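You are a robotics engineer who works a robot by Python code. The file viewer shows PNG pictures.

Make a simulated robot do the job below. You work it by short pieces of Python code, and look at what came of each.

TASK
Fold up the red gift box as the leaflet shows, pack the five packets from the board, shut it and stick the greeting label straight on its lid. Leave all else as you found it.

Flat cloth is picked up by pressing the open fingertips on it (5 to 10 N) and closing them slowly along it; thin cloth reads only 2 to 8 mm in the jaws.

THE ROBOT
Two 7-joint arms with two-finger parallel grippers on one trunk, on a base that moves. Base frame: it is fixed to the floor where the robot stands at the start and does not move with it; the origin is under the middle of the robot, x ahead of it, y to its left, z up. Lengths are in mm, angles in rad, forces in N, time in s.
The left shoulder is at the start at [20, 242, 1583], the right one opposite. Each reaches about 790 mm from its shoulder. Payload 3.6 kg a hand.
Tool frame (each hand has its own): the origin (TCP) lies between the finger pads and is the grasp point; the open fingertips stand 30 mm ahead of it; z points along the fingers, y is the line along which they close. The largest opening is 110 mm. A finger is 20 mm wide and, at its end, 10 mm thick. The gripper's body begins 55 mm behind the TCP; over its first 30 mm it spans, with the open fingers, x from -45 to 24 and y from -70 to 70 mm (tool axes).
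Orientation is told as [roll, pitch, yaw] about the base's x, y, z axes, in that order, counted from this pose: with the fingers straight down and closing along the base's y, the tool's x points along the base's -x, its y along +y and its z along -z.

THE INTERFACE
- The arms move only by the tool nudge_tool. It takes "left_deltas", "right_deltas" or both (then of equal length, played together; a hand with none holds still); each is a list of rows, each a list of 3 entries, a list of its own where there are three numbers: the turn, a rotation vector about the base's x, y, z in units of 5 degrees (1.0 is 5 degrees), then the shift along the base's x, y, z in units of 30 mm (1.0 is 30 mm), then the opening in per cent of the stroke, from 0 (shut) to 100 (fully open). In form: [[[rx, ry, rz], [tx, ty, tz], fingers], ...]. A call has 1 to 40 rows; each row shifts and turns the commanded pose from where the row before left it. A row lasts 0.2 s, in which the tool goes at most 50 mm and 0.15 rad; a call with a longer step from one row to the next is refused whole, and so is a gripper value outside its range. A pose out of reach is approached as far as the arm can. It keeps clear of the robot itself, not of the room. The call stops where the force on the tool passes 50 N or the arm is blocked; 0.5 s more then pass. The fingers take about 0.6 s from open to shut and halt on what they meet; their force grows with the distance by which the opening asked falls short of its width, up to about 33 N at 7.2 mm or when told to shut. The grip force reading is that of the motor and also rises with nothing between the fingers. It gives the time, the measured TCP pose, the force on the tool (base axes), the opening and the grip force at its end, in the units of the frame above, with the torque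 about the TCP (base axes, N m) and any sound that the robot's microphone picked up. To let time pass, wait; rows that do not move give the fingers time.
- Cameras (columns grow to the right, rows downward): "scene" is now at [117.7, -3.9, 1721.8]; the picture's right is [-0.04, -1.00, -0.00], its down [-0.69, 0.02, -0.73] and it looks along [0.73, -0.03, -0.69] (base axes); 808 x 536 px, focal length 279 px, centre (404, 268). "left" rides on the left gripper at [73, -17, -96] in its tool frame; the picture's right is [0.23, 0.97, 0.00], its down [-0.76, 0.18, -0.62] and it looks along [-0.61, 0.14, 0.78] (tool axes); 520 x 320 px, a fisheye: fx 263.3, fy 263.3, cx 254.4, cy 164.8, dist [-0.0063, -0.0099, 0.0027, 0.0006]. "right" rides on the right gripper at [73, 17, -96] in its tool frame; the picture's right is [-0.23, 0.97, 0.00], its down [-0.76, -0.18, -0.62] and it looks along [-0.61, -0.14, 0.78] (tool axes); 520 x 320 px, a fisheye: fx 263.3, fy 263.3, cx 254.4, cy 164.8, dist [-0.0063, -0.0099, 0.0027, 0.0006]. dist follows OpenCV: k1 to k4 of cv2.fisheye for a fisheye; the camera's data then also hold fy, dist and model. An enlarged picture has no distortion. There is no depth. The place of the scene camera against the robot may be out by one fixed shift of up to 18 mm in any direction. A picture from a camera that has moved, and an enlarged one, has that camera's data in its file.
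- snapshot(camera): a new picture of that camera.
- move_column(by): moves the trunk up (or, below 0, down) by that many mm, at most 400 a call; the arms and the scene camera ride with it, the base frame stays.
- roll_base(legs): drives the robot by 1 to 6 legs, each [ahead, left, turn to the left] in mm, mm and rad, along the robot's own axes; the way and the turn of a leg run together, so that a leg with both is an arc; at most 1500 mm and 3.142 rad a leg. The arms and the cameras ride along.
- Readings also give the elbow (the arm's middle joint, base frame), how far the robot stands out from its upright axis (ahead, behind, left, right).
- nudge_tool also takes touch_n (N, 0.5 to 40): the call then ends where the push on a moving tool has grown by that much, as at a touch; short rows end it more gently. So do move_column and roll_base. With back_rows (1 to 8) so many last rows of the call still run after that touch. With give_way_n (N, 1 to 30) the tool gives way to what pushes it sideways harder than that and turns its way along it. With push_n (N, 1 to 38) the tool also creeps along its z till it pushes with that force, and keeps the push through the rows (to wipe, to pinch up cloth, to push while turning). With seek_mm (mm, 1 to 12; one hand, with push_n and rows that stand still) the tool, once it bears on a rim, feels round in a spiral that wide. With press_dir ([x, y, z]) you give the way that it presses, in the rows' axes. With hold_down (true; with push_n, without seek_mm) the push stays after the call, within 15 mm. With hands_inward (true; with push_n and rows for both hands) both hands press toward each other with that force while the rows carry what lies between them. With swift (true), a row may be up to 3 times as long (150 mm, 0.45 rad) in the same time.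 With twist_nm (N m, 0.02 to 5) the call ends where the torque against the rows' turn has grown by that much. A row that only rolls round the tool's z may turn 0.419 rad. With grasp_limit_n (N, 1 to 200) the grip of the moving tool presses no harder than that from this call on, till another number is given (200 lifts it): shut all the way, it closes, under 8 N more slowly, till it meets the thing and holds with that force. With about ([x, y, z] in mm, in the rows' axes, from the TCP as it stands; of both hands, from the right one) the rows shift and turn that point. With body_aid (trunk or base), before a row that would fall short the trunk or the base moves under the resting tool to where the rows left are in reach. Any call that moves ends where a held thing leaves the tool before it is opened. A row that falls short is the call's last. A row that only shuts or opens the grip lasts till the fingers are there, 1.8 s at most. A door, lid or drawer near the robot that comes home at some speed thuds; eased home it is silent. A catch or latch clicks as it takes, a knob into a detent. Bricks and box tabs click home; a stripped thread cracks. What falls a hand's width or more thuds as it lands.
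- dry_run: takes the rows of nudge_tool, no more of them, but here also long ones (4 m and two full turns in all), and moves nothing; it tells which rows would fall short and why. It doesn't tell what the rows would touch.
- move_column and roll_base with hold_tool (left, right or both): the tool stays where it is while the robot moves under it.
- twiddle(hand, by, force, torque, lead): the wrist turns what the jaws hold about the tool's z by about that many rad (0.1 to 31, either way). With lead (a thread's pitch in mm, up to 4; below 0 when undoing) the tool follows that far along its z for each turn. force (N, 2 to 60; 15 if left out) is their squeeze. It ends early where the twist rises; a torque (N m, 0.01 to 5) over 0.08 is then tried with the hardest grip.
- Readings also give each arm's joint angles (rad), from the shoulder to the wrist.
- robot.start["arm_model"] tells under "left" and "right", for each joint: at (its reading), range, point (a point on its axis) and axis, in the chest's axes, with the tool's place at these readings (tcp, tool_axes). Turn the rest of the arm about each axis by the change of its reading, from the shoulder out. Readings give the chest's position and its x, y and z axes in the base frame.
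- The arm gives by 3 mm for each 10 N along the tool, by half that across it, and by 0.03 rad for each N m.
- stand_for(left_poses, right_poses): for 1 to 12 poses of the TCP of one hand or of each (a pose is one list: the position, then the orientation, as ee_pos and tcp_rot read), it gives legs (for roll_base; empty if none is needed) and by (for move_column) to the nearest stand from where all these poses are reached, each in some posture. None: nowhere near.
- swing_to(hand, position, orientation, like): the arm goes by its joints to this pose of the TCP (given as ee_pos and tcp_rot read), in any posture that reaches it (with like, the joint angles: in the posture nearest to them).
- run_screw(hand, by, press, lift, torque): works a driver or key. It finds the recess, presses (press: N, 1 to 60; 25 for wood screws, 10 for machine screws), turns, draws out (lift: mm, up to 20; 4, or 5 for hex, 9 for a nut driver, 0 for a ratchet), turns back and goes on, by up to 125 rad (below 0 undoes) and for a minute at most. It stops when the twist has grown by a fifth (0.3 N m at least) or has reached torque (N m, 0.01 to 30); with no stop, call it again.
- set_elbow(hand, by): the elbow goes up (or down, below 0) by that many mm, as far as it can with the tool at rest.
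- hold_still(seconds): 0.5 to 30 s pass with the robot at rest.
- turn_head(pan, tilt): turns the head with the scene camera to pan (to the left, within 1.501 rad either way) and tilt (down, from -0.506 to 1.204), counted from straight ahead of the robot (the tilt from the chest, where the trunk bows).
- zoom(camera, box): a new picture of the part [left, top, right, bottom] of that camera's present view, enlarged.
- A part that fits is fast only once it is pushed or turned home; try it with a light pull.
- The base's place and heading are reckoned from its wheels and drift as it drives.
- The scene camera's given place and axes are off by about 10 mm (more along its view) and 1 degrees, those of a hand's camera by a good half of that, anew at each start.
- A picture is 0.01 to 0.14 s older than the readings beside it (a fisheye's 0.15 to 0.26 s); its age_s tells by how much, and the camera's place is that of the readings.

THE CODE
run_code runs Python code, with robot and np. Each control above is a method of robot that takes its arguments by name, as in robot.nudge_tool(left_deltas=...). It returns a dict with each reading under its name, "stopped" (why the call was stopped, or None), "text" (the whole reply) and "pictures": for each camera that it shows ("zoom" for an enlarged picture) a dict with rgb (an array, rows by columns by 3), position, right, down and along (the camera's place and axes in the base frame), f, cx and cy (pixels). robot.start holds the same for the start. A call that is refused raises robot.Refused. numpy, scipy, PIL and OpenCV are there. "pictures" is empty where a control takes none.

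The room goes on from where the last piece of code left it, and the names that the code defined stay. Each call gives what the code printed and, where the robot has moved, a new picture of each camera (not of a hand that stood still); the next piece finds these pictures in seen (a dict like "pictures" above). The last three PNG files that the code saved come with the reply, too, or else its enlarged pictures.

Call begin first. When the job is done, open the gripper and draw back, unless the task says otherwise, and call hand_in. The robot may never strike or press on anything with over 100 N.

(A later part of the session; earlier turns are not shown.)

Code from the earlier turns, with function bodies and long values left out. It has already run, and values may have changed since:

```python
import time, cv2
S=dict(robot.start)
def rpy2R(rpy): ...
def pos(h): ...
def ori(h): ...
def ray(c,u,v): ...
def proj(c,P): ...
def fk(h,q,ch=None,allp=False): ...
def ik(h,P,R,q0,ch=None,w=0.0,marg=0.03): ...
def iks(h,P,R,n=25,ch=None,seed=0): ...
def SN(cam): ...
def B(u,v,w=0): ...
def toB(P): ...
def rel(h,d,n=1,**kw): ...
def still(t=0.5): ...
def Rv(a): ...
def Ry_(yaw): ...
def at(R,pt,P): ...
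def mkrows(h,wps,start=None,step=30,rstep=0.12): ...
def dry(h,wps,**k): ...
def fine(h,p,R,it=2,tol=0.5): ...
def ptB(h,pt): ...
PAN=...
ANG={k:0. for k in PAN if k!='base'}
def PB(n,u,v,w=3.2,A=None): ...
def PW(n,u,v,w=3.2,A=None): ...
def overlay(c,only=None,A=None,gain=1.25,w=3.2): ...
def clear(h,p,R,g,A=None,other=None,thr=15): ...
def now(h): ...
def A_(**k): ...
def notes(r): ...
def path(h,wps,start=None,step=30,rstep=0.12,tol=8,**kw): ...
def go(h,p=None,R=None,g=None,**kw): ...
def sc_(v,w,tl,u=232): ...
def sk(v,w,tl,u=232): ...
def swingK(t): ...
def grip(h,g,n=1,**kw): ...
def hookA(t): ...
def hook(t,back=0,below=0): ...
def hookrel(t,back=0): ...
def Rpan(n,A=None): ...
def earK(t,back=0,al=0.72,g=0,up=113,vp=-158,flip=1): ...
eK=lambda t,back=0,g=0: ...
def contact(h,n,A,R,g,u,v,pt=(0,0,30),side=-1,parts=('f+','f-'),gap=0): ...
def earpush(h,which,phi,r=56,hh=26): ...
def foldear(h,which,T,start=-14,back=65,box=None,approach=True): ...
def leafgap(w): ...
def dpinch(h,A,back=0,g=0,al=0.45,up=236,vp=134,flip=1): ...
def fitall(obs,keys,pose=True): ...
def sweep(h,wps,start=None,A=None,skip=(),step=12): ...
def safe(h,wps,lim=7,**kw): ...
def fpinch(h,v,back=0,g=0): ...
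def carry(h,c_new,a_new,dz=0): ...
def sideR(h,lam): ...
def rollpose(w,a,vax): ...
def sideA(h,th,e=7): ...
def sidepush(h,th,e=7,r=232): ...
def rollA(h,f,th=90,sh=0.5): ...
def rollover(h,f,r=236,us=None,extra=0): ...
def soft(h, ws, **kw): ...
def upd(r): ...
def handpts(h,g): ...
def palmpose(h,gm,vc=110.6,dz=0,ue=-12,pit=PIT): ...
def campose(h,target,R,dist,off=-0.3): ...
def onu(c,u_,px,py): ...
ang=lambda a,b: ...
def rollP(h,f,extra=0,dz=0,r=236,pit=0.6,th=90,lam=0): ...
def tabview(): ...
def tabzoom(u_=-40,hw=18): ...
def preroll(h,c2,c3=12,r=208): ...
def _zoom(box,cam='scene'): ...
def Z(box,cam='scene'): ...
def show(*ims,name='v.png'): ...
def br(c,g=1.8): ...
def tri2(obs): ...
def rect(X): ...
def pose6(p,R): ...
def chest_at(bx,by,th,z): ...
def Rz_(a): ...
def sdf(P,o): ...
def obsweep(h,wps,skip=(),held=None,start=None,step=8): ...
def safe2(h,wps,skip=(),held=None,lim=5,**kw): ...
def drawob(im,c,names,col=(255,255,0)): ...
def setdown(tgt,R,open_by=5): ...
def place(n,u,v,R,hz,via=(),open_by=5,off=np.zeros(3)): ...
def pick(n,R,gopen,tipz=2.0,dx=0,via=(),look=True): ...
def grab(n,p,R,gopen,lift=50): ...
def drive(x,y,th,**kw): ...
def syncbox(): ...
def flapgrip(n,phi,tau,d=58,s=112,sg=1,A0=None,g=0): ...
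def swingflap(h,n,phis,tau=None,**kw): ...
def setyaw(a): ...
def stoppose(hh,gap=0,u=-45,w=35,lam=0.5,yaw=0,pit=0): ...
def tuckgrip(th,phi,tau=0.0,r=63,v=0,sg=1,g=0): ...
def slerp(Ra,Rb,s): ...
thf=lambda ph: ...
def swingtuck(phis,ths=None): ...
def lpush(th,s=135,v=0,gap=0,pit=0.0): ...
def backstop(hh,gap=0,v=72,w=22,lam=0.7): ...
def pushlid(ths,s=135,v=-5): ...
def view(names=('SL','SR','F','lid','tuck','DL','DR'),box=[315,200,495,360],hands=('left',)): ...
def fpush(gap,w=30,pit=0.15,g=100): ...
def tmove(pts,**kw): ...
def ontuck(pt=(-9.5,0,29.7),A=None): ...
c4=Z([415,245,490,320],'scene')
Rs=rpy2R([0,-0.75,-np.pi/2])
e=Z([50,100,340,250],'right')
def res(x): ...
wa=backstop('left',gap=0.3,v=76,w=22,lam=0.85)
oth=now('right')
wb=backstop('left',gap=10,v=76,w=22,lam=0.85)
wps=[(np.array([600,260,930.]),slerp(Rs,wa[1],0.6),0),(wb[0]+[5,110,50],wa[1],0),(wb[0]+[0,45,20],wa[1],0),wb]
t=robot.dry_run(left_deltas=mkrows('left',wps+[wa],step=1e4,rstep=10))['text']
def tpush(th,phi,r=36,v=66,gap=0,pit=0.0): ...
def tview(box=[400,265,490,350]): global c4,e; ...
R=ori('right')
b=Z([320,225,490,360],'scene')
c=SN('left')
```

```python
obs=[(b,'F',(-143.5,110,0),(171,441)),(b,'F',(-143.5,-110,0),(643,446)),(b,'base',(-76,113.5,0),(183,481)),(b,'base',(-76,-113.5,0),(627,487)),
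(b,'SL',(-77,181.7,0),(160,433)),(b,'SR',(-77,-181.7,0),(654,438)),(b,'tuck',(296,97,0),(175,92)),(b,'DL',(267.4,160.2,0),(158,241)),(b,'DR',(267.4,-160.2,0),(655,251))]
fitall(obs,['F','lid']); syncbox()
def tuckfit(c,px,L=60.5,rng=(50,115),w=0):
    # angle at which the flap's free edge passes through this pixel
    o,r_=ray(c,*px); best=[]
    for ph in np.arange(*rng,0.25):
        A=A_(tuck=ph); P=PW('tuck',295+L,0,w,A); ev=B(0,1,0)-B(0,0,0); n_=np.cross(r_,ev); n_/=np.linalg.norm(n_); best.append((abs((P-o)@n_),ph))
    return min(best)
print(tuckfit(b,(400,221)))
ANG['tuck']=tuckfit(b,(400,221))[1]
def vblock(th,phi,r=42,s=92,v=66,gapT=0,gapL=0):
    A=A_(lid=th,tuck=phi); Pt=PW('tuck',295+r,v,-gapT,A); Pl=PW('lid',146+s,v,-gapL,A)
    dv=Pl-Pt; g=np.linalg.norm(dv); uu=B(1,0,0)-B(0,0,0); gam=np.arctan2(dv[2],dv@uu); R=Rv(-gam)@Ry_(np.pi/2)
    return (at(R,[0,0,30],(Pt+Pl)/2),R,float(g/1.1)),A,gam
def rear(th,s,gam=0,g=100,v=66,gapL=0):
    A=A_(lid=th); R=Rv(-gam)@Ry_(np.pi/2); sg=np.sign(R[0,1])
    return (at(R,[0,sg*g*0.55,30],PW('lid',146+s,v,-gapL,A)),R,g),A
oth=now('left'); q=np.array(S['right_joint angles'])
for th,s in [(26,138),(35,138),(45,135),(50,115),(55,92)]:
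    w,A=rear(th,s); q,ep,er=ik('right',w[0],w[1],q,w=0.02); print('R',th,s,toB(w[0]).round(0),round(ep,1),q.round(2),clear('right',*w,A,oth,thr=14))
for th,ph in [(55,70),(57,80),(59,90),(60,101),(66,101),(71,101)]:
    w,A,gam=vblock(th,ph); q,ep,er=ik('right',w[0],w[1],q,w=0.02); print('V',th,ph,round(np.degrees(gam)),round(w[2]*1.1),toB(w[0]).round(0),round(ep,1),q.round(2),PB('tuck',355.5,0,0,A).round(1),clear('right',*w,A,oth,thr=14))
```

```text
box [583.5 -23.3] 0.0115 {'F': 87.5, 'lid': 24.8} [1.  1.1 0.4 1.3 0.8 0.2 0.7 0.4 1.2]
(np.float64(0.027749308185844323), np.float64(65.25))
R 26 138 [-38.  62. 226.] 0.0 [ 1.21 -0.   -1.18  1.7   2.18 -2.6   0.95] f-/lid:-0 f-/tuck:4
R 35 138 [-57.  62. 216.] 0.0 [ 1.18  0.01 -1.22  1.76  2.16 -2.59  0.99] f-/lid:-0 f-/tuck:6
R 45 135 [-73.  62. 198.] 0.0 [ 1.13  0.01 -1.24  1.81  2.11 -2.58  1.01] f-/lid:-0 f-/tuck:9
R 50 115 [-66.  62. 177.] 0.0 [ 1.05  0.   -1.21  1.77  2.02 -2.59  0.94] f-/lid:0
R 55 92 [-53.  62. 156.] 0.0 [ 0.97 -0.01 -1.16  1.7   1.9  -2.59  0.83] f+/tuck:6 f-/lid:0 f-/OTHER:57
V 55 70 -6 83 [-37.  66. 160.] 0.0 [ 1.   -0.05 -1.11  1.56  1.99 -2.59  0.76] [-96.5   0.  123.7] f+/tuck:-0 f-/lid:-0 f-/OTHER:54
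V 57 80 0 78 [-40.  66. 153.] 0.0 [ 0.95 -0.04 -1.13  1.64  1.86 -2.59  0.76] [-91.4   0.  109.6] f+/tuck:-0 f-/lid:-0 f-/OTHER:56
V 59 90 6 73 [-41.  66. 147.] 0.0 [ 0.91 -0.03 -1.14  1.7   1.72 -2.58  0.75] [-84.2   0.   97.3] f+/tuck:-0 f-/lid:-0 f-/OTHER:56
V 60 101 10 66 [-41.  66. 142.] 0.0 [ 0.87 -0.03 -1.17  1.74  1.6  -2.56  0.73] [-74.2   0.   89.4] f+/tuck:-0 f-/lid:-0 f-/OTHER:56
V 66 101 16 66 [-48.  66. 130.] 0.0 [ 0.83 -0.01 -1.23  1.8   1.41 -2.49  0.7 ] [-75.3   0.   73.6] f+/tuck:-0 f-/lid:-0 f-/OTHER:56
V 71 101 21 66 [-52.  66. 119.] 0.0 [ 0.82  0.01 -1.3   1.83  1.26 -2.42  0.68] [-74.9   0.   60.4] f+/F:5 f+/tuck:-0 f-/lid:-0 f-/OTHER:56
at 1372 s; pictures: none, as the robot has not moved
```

```python
w,A=rear(ANG['lid'],138,gapL=8)
app=[(np.array([525,-40,1075.]),slerp(ori('right'),w[1],0.6),100),(w[0]+[0,0,55],w[1],100),w]
allw=app+[rear(t,s)[0] for t,s in [(35,138),(45,135),(55,92)]]+[vblock(t,p)[0] for t,p in [(55,70),(60,101),(71,101)]]
t=robot.dry_run(right_deltas=mkrows('right',allw,step=1e4,rstep=10))['text']; print(t,sweep('right',app)); assert 'every row' in t
safe2('right',app,step=20,lim=4); still(0.5)
def rmove(pts,**kw):
    wps=[rear(t,s,**kw)[0] for t,s in pts]
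    path('right',wps,step=4); still(1.5); ANG.update(lid=pts[-1][0])
    print(pts[-1],(pos('right')-wps[-1][0]).round(1),np.round(S['right_mean force'],2),np.round(S['left_mean force'],2))
rmove([(25,140),(29,139),(33,137),(37,135),(41,133),(45,131)])
def tview(box=[400,265,490,350]):
    global c4,e
    c4=Z(box,'scene'); e=SN('right')
    show(overlay(c4,['lid','tuck','DR','F'],None,1.4,w=0),cv2.resize(overlay(e,['lid','tuck','F'],None,1.5,w=0),None,fx=1.67,fy=1.67))
tview()
```

```text
every row is in reach (np.float64(7.5), 'f-/lid s=1.00')
(45, 131) [ 0.2 -1.3 -0.3] [ 0.98 -0.3   0.81] [-0.07 -0.01  0.12]
at 1382 s; pictures: scene, right, v.png
```

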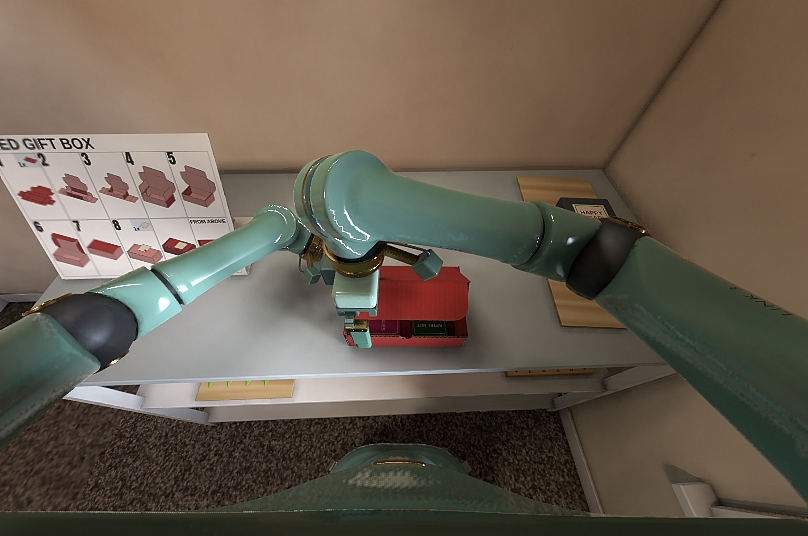

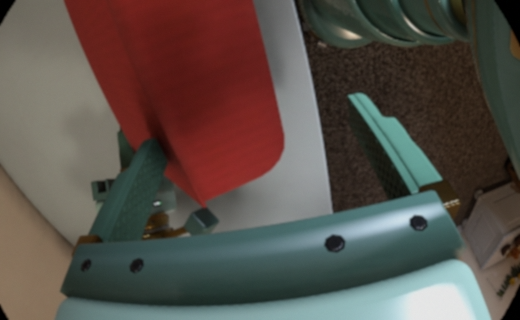

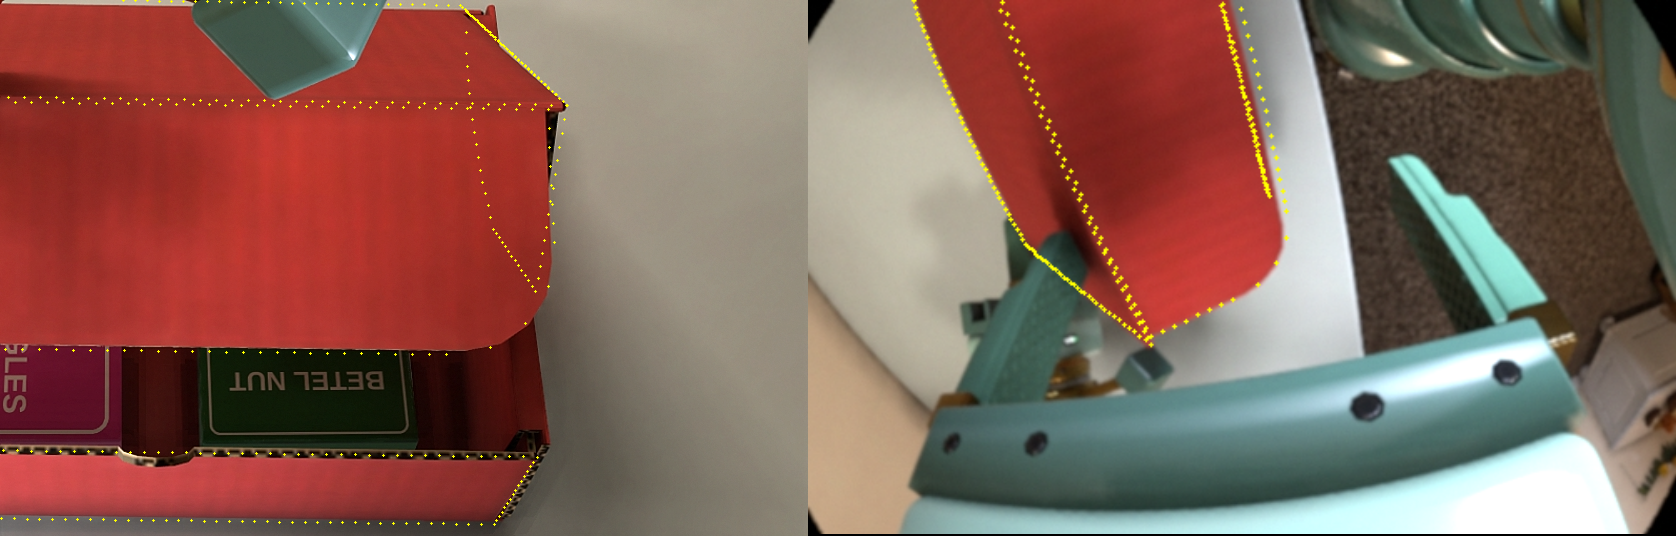

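```python
PAN['tuck']=(PAN['tuck'][0],PAN['tuck'][1],[(295,97),(329,97),(339,95),(348,89),(353.5,80),(355.5,69),(355.5,-69),(353.5,-80),(348,-89),(339,-95),(329,-97),(295,-97)])
rmove([(47.5,124),(50,115),(52.5,104),(55,92)])
w,A,gam=vblock(55,65.5,gapT=3); print(np.degrees(gam),w[2]*1.1)
w1,_=rear(55,92,gam=gam-0.03); w2,_=rear(55,92,gam=gam-0.01,g=(w[2]+100)/2)
for x in (w1,w2,w): print(clear('right',*x,A,thr=10))
path('right',[w1],step=3,rstep=0.03)
def lin(wa_,wb_,n): return [(wa_[0]+(wb_[0]-wa_[0])*s,slerp(wa_[1],wb_[1],s),wa_[2]+(wb_[2]-wa_[2])*s) for s in np.linspace(0,1,n+1)[1:]]
path('right',lin(w1,w,6),step=10); still(1.0); print(S['right_opening'],np.round(S['right_mean force'],2)); ANG['tuck']=65.5
tview()
```

```text
(55, 92) [ 0.5  0.1 -0.9] [ 0.56 -0.17  1.34] [-0.05  0.29 -0.07]
-9.25163930113927 87.2676884451492
f-/lid:0
f-/lid:0
f+/tuck:3 f-/lid:0
87.4 [-1.2  -0.61  1.26]
at 1391 s; pictures: scene, right, v.png
```

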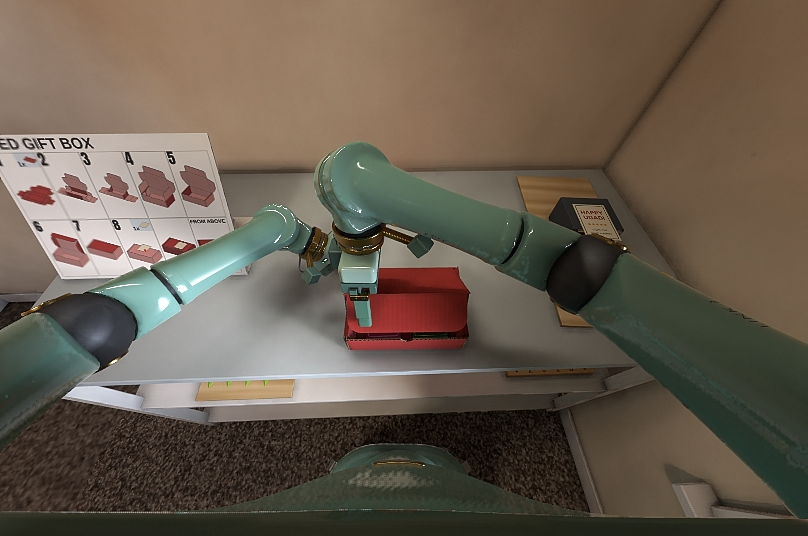

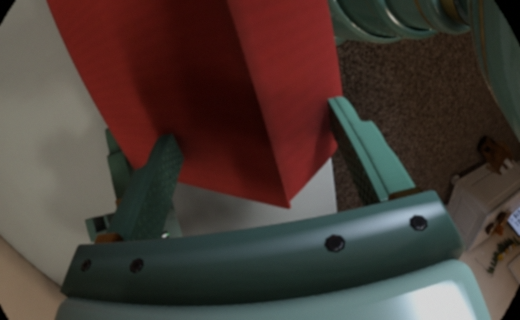

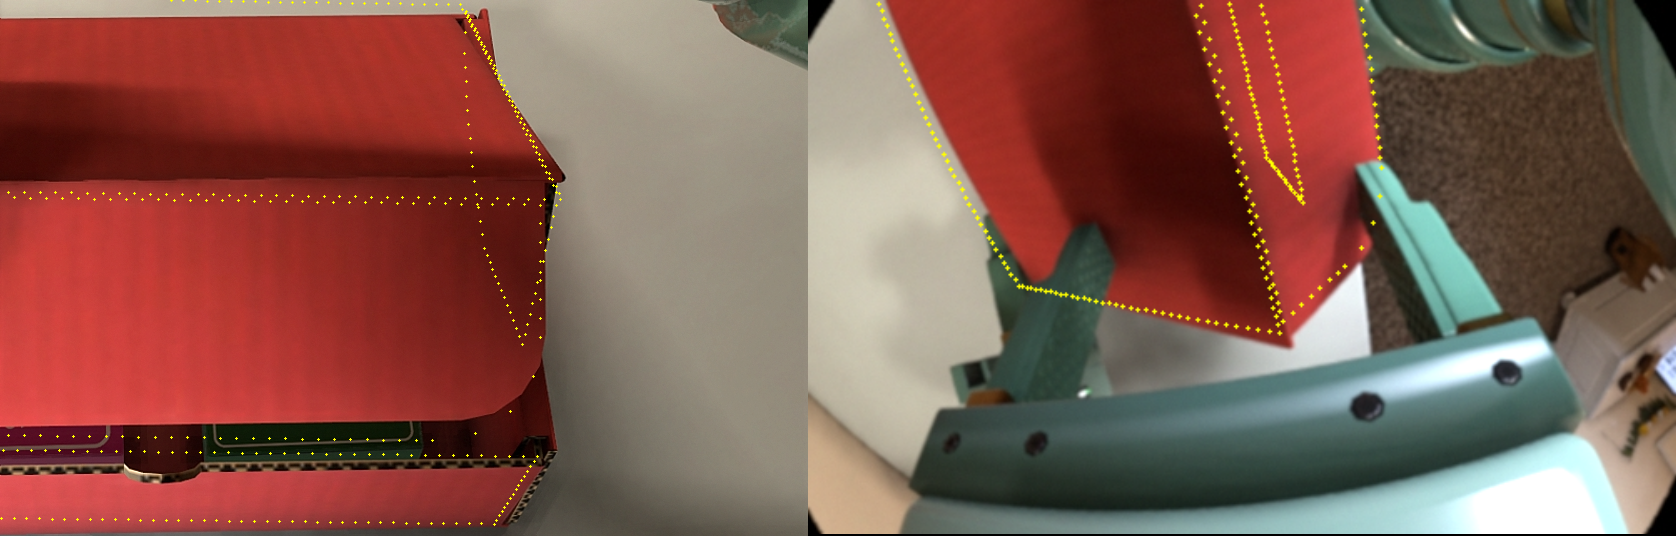

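```python
def vmove(pts,**kw):
    wps=[vblock(t,p,**kw)[0] for t,p in pts]
    for x in wps: path('right',[x],step=3,rstep=0.03)
    still(1.5); ANG.update(lid=pts[-1][0],tuck=pts[-1][1])
    print(pts[-1],(pos('right')-wps[-1][0]).round(1),round(wps[-1][2]*1.1,1),S['right_opening'],np.round(S['right_mean force'],2),np.round(S['left_mean force'],2))
vmove([(55,68),(56,74),(57,80),(58,86)])
tview([400,262,495,357])
```

```text
(58, 86) [0.7 0.8 0.8] 75.3 75.0 [-1.86 -0.88  1.27] [0.43 0.21 0.16]
at 1396 s; pictures: scene, right, v.png
```

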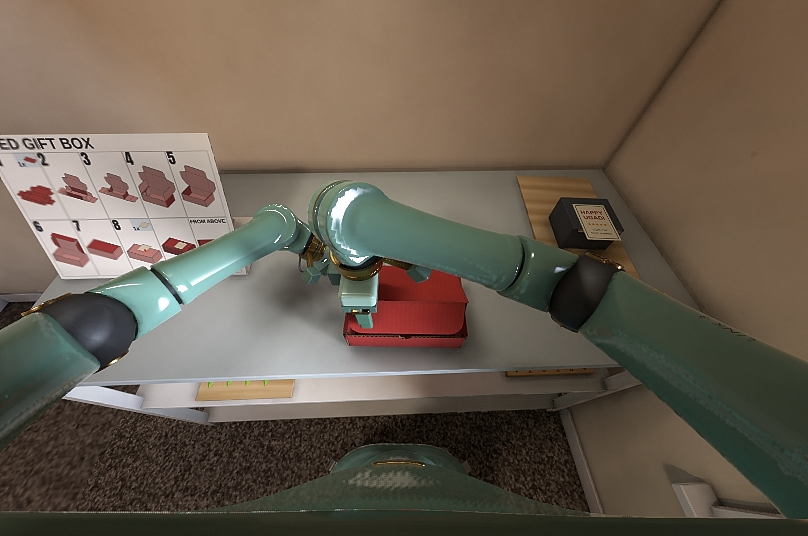

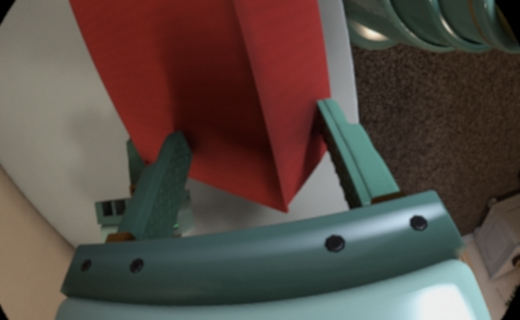

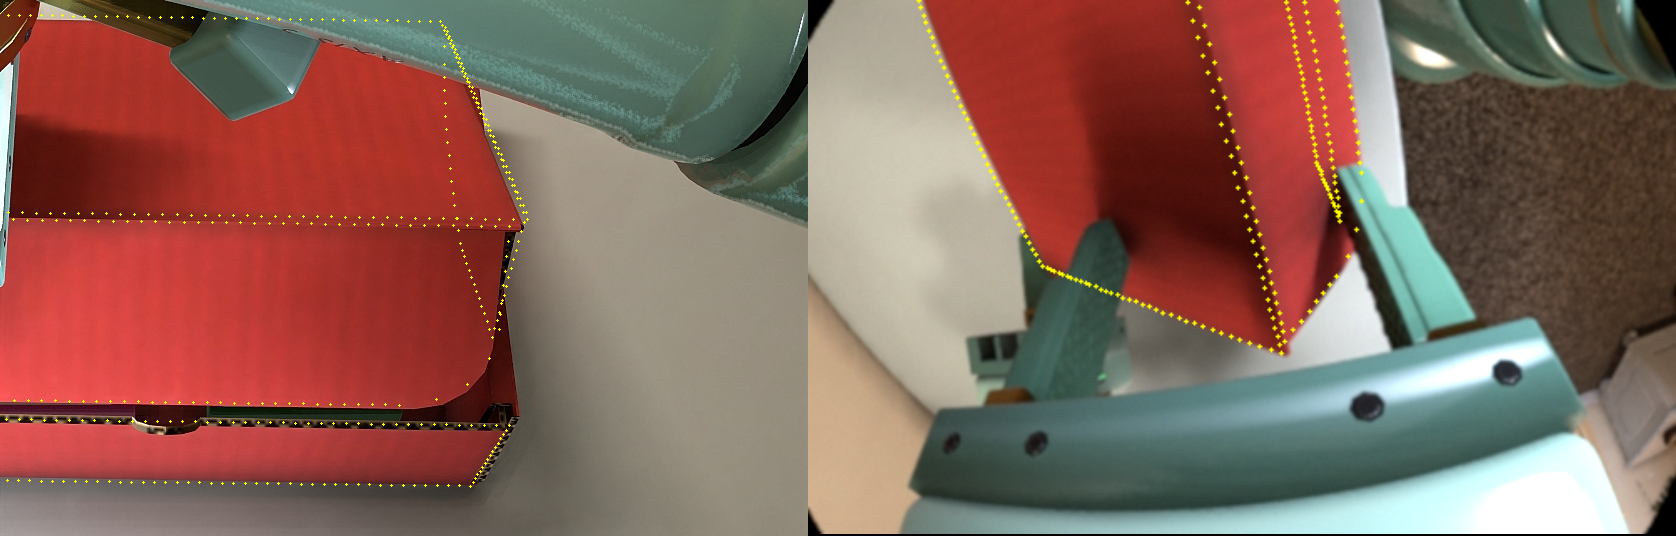

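```python
vmove([(59,91),(60,96),(61,101)])
vmove([(63,101),(65,101)])
c4=Z([415,300,480,355],'scene'); e=Z([250,0,370,130],'right')
show(overlay(c4,['lid','tuck','F'],None,1.4,w=0),br(e,1.5),overlay(e,['tuck','F'],None,1.5,w=0))
```

```text
(61, 101) [ 0.4 -0.1 -2.1] 66.5 65.8 [-3.04 -0.71  1.49] [1.82 0.37 0.33]
(65, 101) [ 1.1 -0.5  0.3] 66.5 66.1 [-2.62 -0.4   1.41] [1.81 0.41 0.22]
at 1403 s; pictures: scene, right, v.png
```

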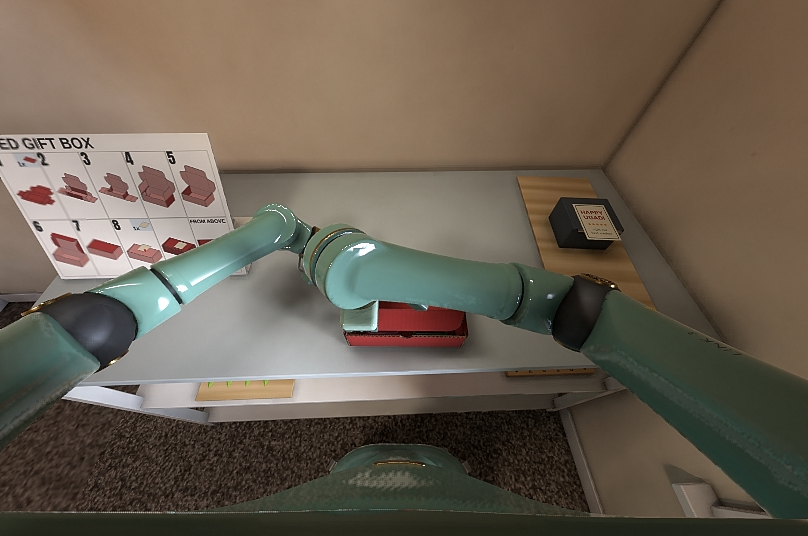

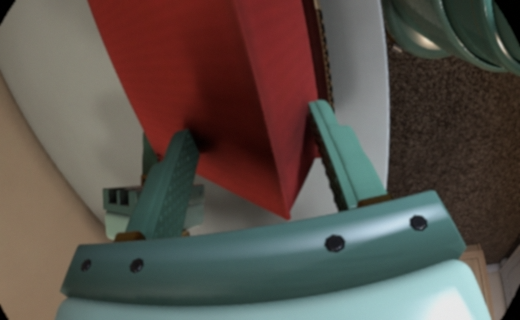

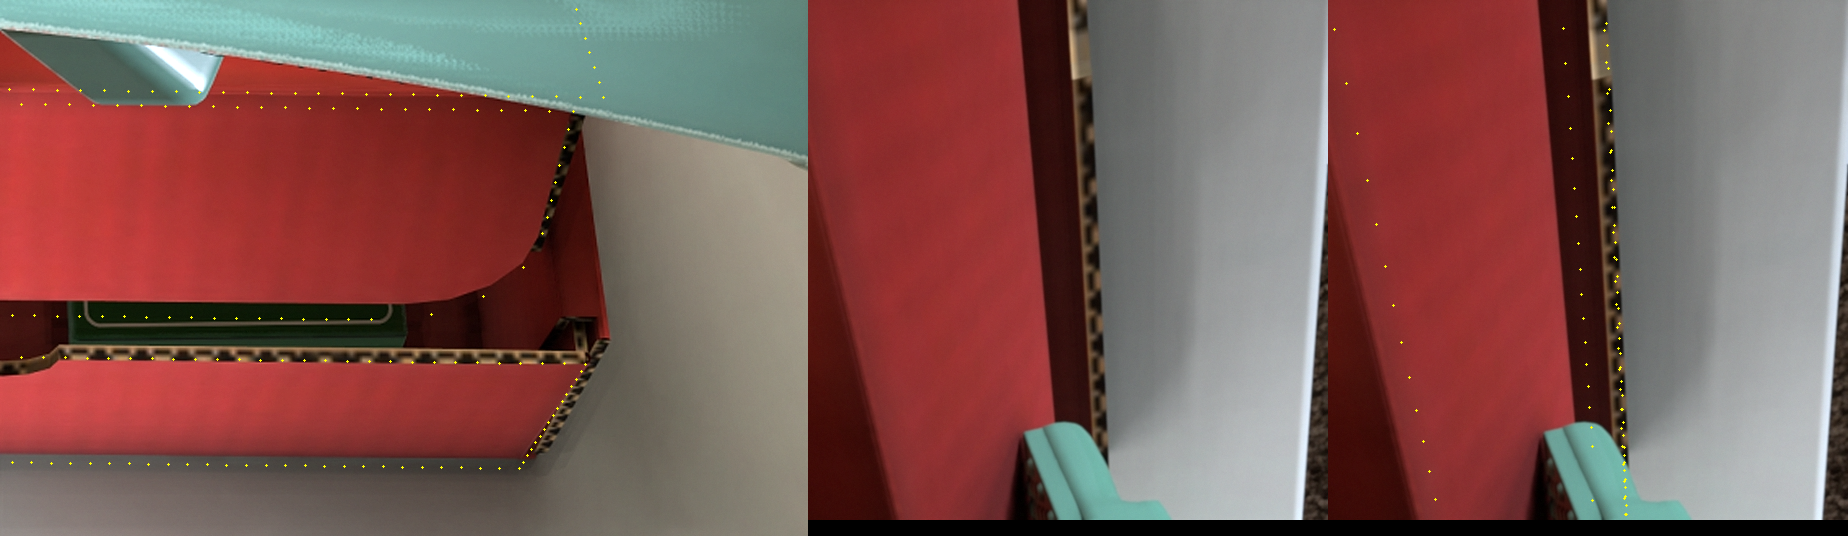

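```python
vmove([(67,100),(69,99.5),(71.5,99)])
w,A,gam=vblock(71.5,99); w1,_=rear(72,92,gam=gam,g=w[2]+14)
path('right',lin(w,w1,4),step=10); still(1.0); print(S['right_opening'],np.round(S['right_mean force'],2),np.round(S['left_mean force'],2))
ANG.update(lid=72,tuck=97)
c4=Z([415,300,480,355],'scene'); e=Z([250,0,370,130],'right')
show(overlay(c4,['lid','tuck','F'],None,1.4,w=0),br(e,1.5),overlay(e,['tuck','F'],None,1.5,w=0))
```

```text
(71.5, 99) [-0.5  1.  -0.4] 67.7 67.8 [ 0.43 -0.43  1.93] [0.02 0.14 0.  ]
83.5 [1.72 0.15 1.5 ] [0.06 0.16 0.07]
at 1410 s; pictures: scene, right, v.png
```

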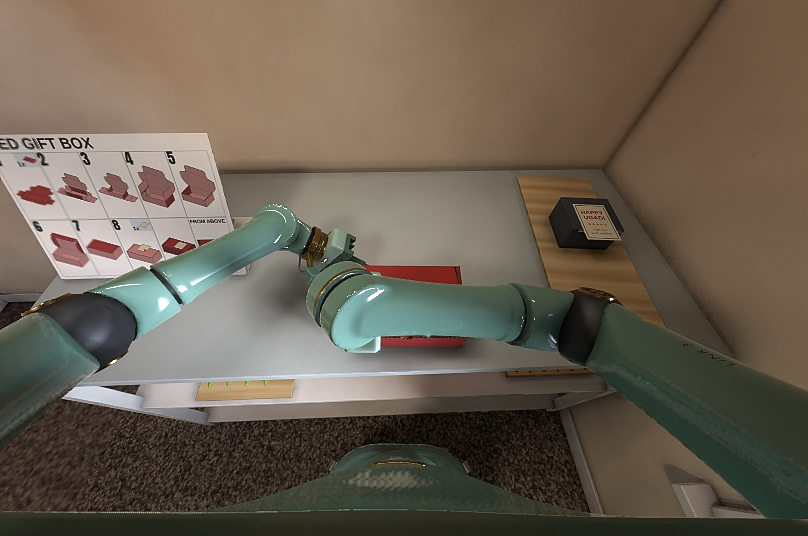

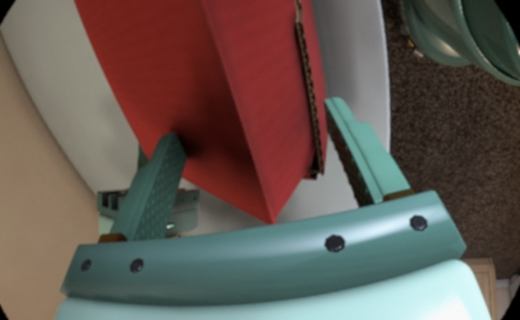

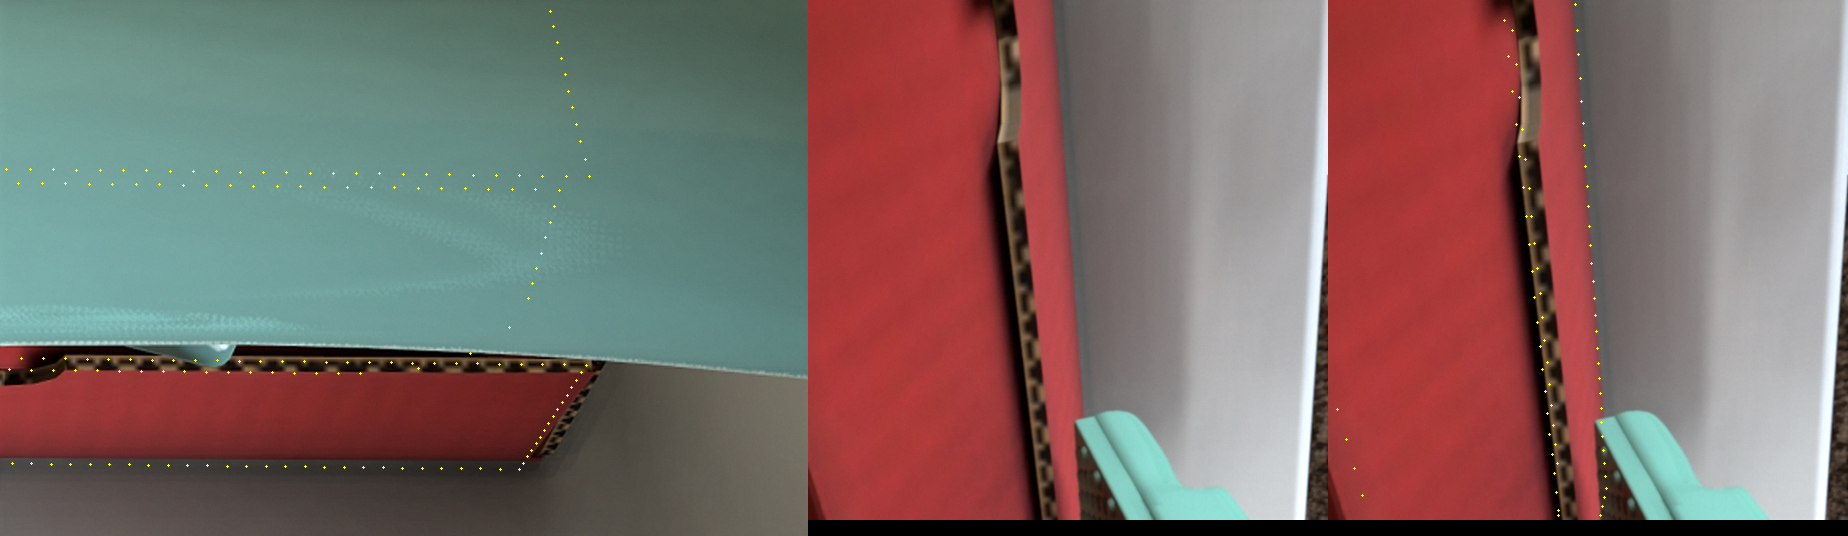

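```python
g0=w1[2]; wps=[]
for s_ in np.linspace(0,1,7)[1:]:
    wps.append(rear(72+6*s_,92-2*s_,gam=gam*(1-s_*0.8),g=g0+(100-g0)*s_)[0])
for x in wps: path('right',[x],step=3,rstep=0.04)
still(1); print(np.round(S['right_mean force'],2))
for th in [81,84,86,88,90]:
    x=rear(th,90,gam=gam*0.2)[0]; path('right',[x],step=2); still(1)
    print(th,(pos('right')-x[0]).round(1),np.round(S['right_mean force'],2))
ANG.update(lid=90,tuck=90,DL=88.5)
tview([330,255,490,360])
```

```text
[0.12 1.62 2.46]
81 [ 0.5  0.8 -1.9] [0.67 0.2  2.65]
84 [-0.6 -0.2 -0.7] [ 0.54 -0.39  2.01]
86 [ 0.8 -0.9  0.9] [-0.93 -0.53  2.31]
88 [ 0.3 -0.5 -0.7] [ 1.77 -0.11  1.75]
90 [-0.4  1.3  1.4] [-0.14  0.45 -0.01]
at 1424 s; pictures: scene, right, v.png
```

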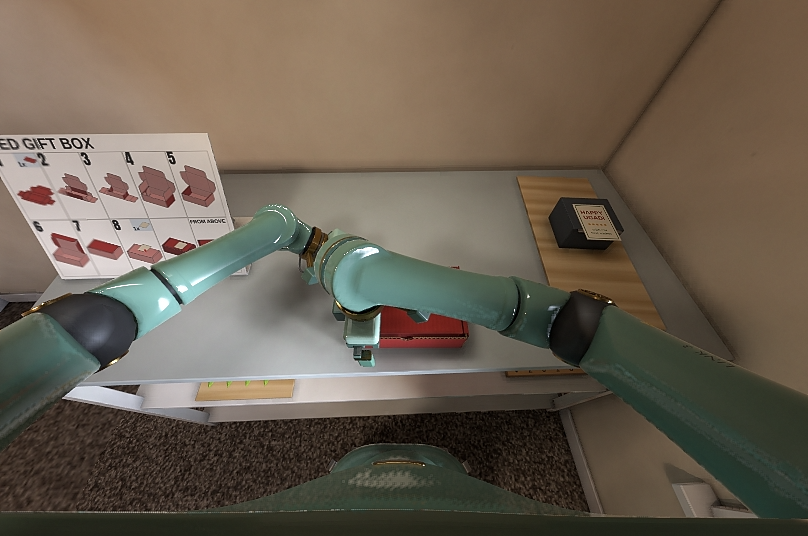

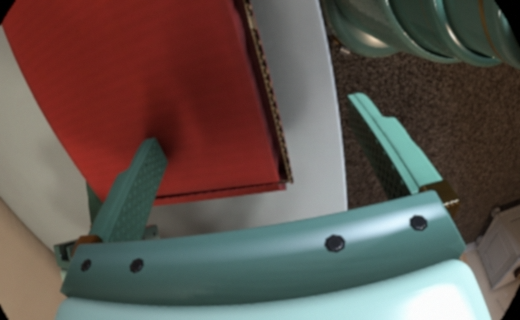

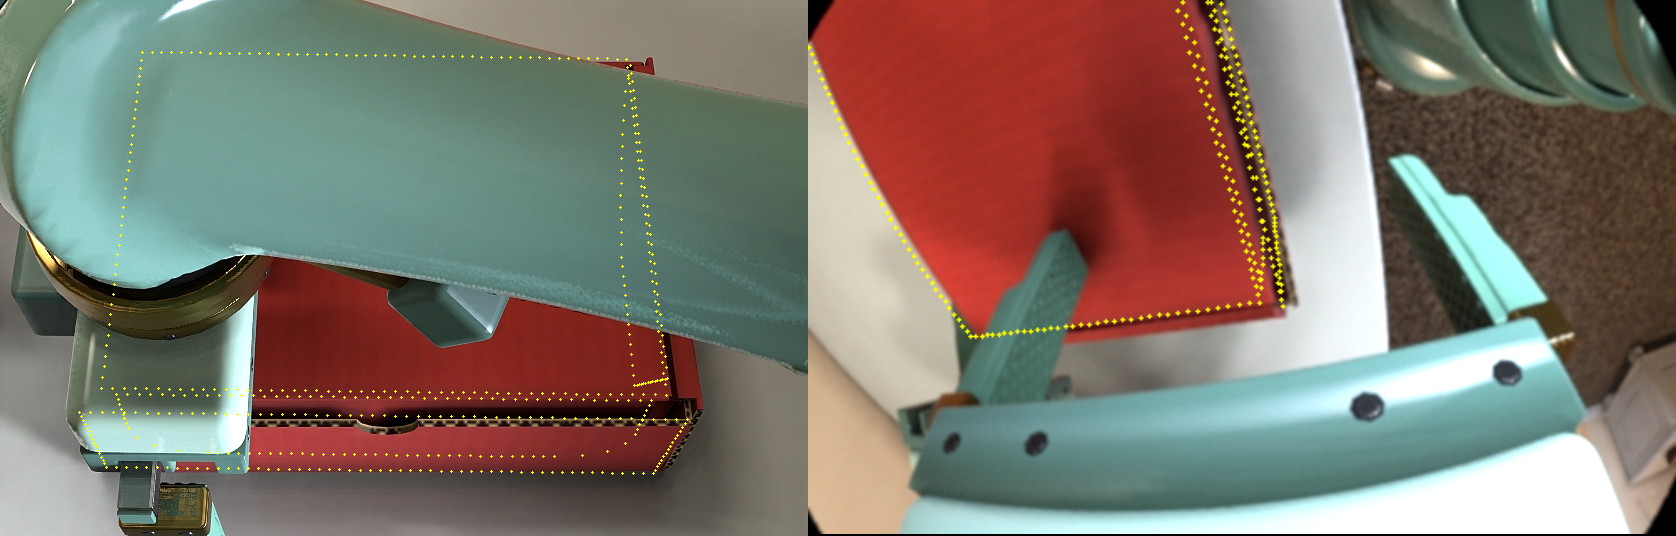

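```python
pt=[0,np.sign(ori('right')[0,1])*55,30]
for k in range(5):
    r=rel('right',[0,0,-1.0],2); notes(r); still(0.8); F=np.array(S['right_mean force']); print(ptB('right',pt),F.round(1))
    if F[2]>7: break
go('right',pos('right')+[0,0,30],step=6,tol=10)
Rs=rpy2R([0,-0.3,np.pi/2])
go('right',np.array([545,-100,940.]),Ry_(np.pi/2),step=20)
go('right',np.array([560,-250,890.]),rpy2R([0,-0.6,np.pi/2]),step=20); still(0.6)
b1=Z([330,255,490,360],'scene'); e1=SN('right')
still(10); b2=Z([330,255,490,360],'scene'); e2=SN('right')
show(br(b1,1.3),br(b2,1.3)); show(br(e1,1.5),br(e2,1.5),name='w.png')
```

```text
[-14.5  66.5  73.5] [-0.8 -0.1  1. ]
[-16.   65.8  73. ] [ 1.2 -0.1  1.6]
[-15.6  65.8  73. ] [-0.7 -0.   1.2]
[-14.9  67.3  71.4] [-0.8 -0.1  1.6]
[-13.9  67.1  69. ] [1.  0.  1.6]
at 1447 s; pictures: scene, right, v.png, w.png
```

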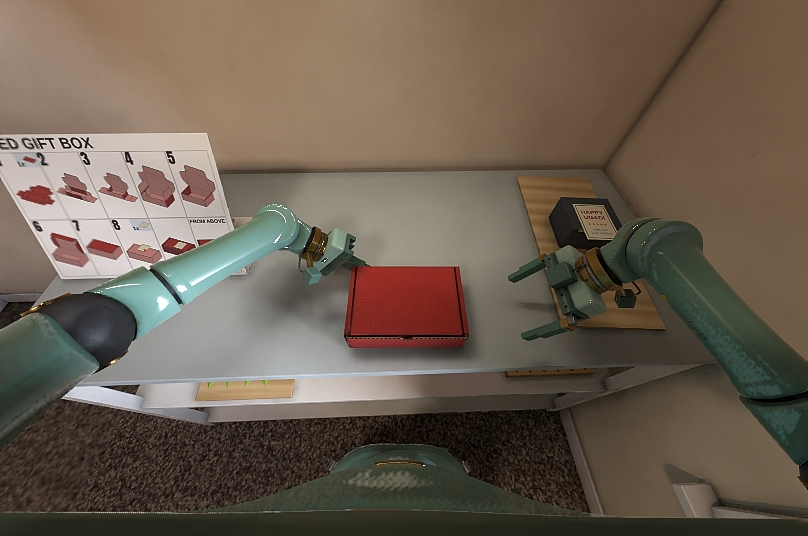

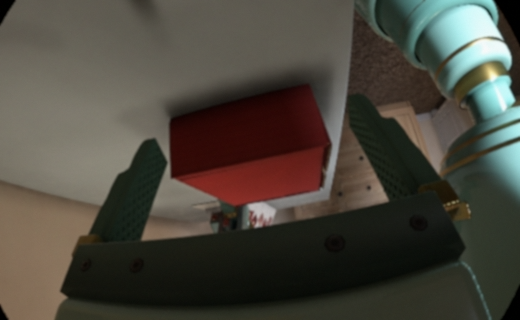

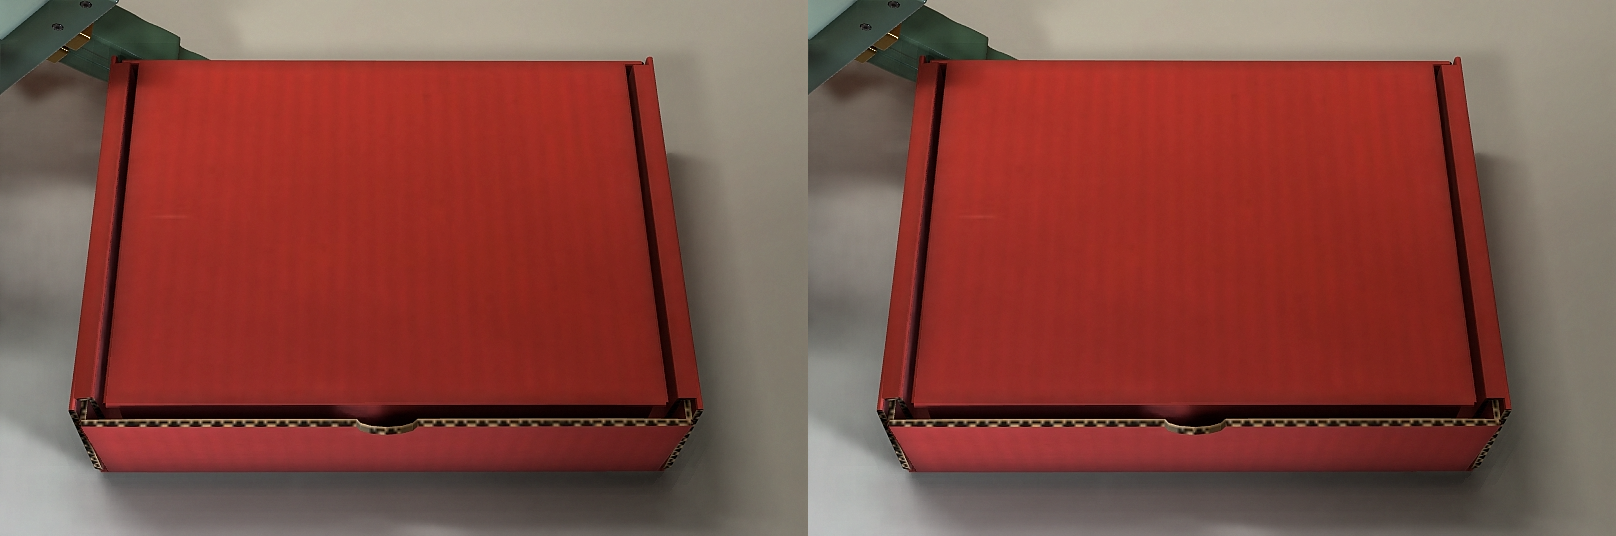

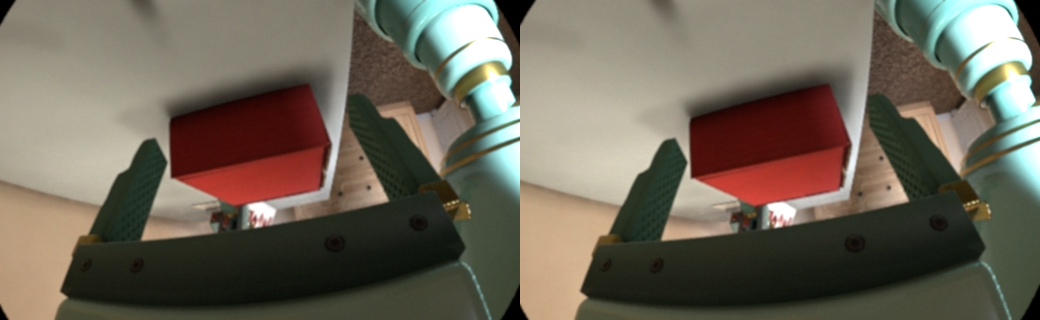

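```python
R=ori('left'); go('left',pos('left')+[15,10,5],R,step=6); go('left',pos('left')+[0,70,60],R,step=15)
go('left',np.array([540,220,900.]),rpy2R([0,-0.75,-np.pi/2]),g=100,step=22); still(0.6)
c=SN('left'); q=proj(c,B(0,110,60)); dL=Z([q[0]-95,q[1]-95,q[0]+95,q[1]+95],'left')
c=SN('right'); q=proj(c,B(-70,-110,70)); dR=Z([q[0]-40,q[1]-25,q[0]+30,q[1]+55],'right')
b=Z([330,255,490,360],'scene')
obs=[(b,'F',(-143.5,110,0),(83,427)),(b,'F',(-143.5,-110,0),(691,426)),(b,'base',(-76,113.5,0),(102,472)),(b,'base',(-76,-113.5,0),(666,471)),(b,'SL',(-77,181.7,0),(69,410)),(b,'SR',(-77,-181.7,0),(703,409)),(b,'SL',(77.5,181.7,0),(113,58)),(b,'SR',(77.5,-181.7,0),(653,58))]
fitall(obs,['F'])
show(overlay(dL,['lid','SL'],None,1.6,w=0),overlay(dR,['lid','SR','F'],None,1.6,w=0),overlay(b,['lid','F'],None,1.3,w=0))
```

```text
box [582.1 -24.2] 0.0249 {'F': 85.2} [0.1 0.7 0.4 0.7 0.5 0.2 0.5 1.2]
at 1454 s; pictures: scene, left, v.png
```

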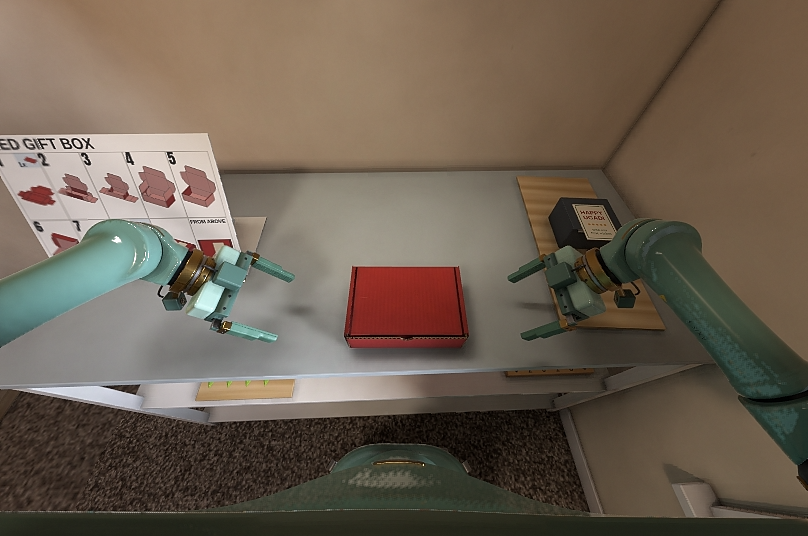

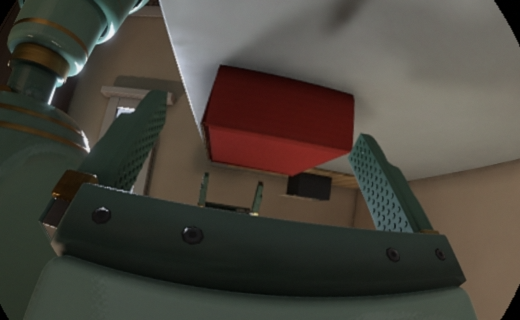

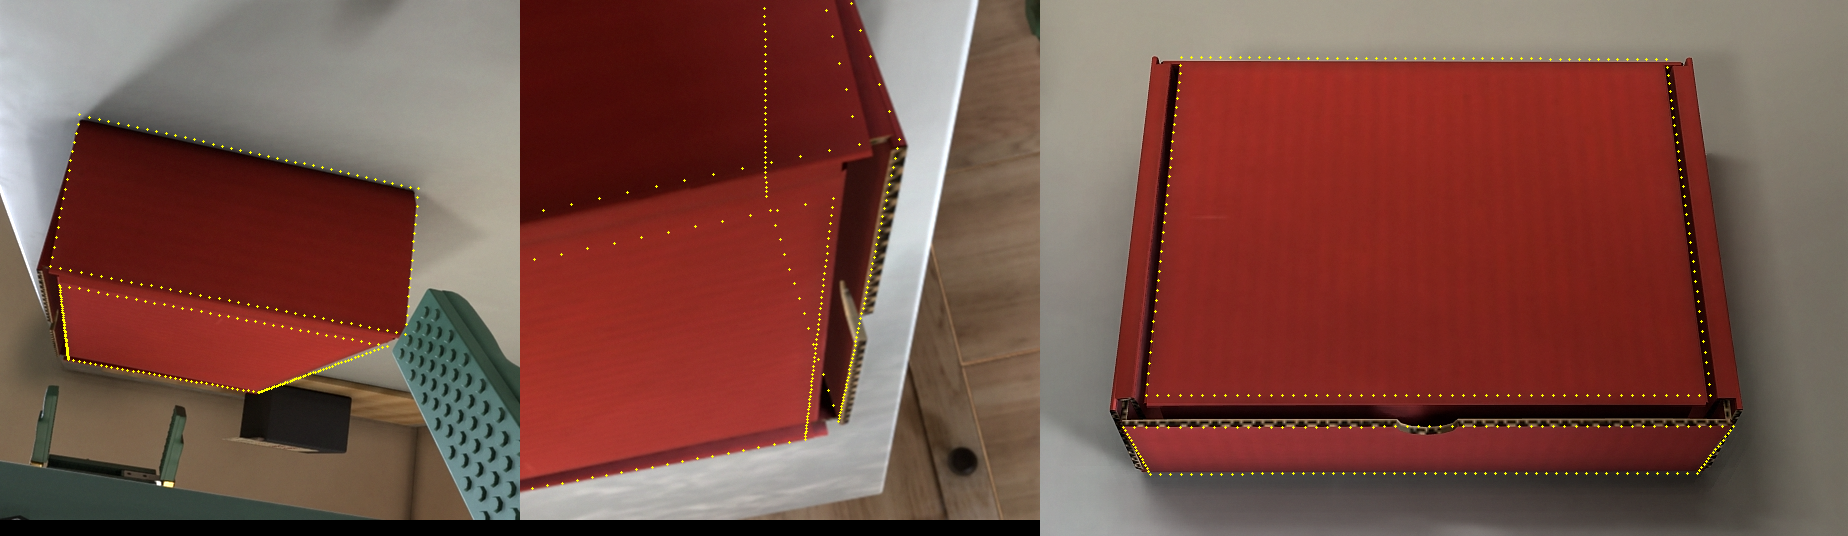

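```python
ANG.update(lid=92,tuck=87)
def Rlab(yaw,pit,sg=1):
    zt=np.array([np.cos(pit),0,-np.sin(pit)]); xt=np.array([0,-sg,0.]); return Rz_(yaw)@np.c_[xt,np.cross(zt,xt),zt]
LC=np.array([734.4,-469.8,865.6]); LY=-0.026
q0=np.array(S['right_joint angles']); print(q0,S['robot x, y, heading'],S['chest position'])
for sg in [1,-1]:
    R=Rlab(LY,0.04,sg); p=at(R,[0,0,30],LC+[15,0,0])
    for ch,name in [(None,'now'),(chest_at(110,-60,0.0,1227),'b'),(chest_at(110,-100,0.0,1175),'c')]:
        sol=iks('right',p,R,n=20,ch=ch)
        print(sg,name,[(round(m,2),q.round(1).tolist(),e.round(0).tolist()) for m,q,e in sol[:3]])
R=Rlab(LY,0.04,1); p=at(R,[0,0,30],LC+[15,0,0])
wps=[(np.array([600,-330,930.]),slerp(ori('right'),R,0.5),40),(p+[-60,20,50],R,40),(p+[-50,0,0],R,40),(p,R,40)]
dry('right',wps)
q=q0
for w in lin(now('right'),wps[0],4)+lin(wps[0],wps[1],4)+wps[2:]:
    q,ep,er=ik('right',w[0],w[1],q,w=0.02); print(round(ep,1),q.round(2),fk('right',q,None,True)[2][3].round(0))
```

```text
[ 0.312  0.789 -0.33   1.913  1.906 -1.782 -0.496] [157.7, -21.3, 0.014] [203.4, -19.2, 1227.6]
1 now [(np.float64(1.17), [0.4, 1.0, -0.8, 1.3, -1.4, -0.7, 1.3], [298.0, -505.0, 1043.0]), (np.float64(1.17), [0.4, 1.0, -0.9, 1.3, -1.3, -0.7, 1.3], [302.0, -507.0, 1048.0]), (np.float64(1.09), [0.2, 0.8, -0.4, 1.3, -1.8, -0.4, 1.3], [270.0, -476.0, 1002.0])]
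1 b [(np.float64(1.18), [0.6, 0.8, -1.1, 1.2, -1.2, -0.7, 1.2], [295.0, -519.0, 1034.0]), (np.float64(1.18), [0.5, 0.8, -0.8, 1.2, -1.4, -0.6, 1.1], [279.0, -507.0, 1013.0]), (np.float64(0.96), [0.4, 0.6, -0.4, 1.2, -1.9, -0.3, 1.2], [259.0, -472.0, 976.0])]
1 c [(np.float64(0.97), [0.4, 0.8, -0.7, 1.5, -1.0, -0.6, 0.6], [270.0, -557.0, 961.0]), (np.float64(0.97), [0.5, 0.9, -0.8, 1.5, -0.9, -0.6, 0.7], [276.0, -564.0, 971.0]), (np.float64(0.97), [0.9, 1.0, -1.5, 1.5, -0.7, -1.0, 1.0], [325.0, -588.0, 1037.0])]
-1 now [(np.float64(1.17), [0.5, 1.0, -1.1, 1.3, -1.2, -0.8, -1.8], [316.0, -513.0, 1063.0]), (np.float64(1.17), [0.5, 1.0, -1.1, 1.3, 1.5, 0.8, 0.9], [311.0, -511.0, 1058.0]), (np.float64(1.14), [0.3, 1.0, -0.8, 1.3, -1.4, -0.7, -1.9], [295.0, -503.0, 1039.0])]
-1 b [(np.float64(1.18), [0.6, 0.8, -1.0, 1.2, 1.5, 0.7, 0.8], [294.0, -518.0, 1033.0]), (np.float64(1.06), [0.9, 0.9, -1.5, 1.2, -1.0, -0.9, -1.8], [324.0, -527.0, 1068.0]), (np.float64(1.04), [0.9, 0.9, -1.5, 1.2, -1.0, -0.9, -1.8], [325.0, -527.0, 1069.0])]
-1 c [(np.float64(0.97), [0.6, 0.9, -1.0, 1.5, 1.9, 0.8, 0.4], [295.0, -579.0, 999.0]), (np.float64(0.96), [0.4, 0.8, -0.5, 1.5, 1.9, 0.5, 0.2], [261.0, -545.0, 947.0]), (np.float64(0.96), [1.0, 1.0, -1.6, 1.5, 1.9, 1.0, 0.5], [332.0, -588.0, 1046.0])]
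every row is in reach
0.0 [ 0.19  0.79 -0.18  2.03  1.72 -1.68 -0.62] [ 274. -478. 1005.]
0.0 [ 0.07  0.75 -0.05  2.11  1.53 -1.58 -0.71] [ 247. -473.  996.]
0.0 [-0.04  0.69  0.07  2.18  1.34 -1.46 -0.82] [ 221. -460.  984.]
0.0 [-0.12  0.6   0.16  2.21  1.15 -1.31 -0.97] [ 198. -440.  971.]
0.0 [-0.17  0.51  0.22  2.16  1.   -1.06 -1.2 ] [ 179. -420.  960.]
0.0 [-0.2   0.46  0.26  2.06  0.89 -0.75 -1.42] [ 170. -406.  954.]
0.0 [-0.2   0.46  0.24  1.93  0.82 -0.4  -1.62] [ 171. -407.  954.]
0.0 [-0.16  0.52  0.16  1.76  0.71 -0.   -1.73] [ 183. -421.  960.]
0.0 [-0.08  0.63 -0.02  1.5   0.63  0.26 -1.7 ] [ 208. -443.  972.]
0.0 [ 0.12  0.63 -0.13  1.34  0.62  0.26 -1.66] [ 258. -441.  972.]
at 1454 s; pictures: scene
```

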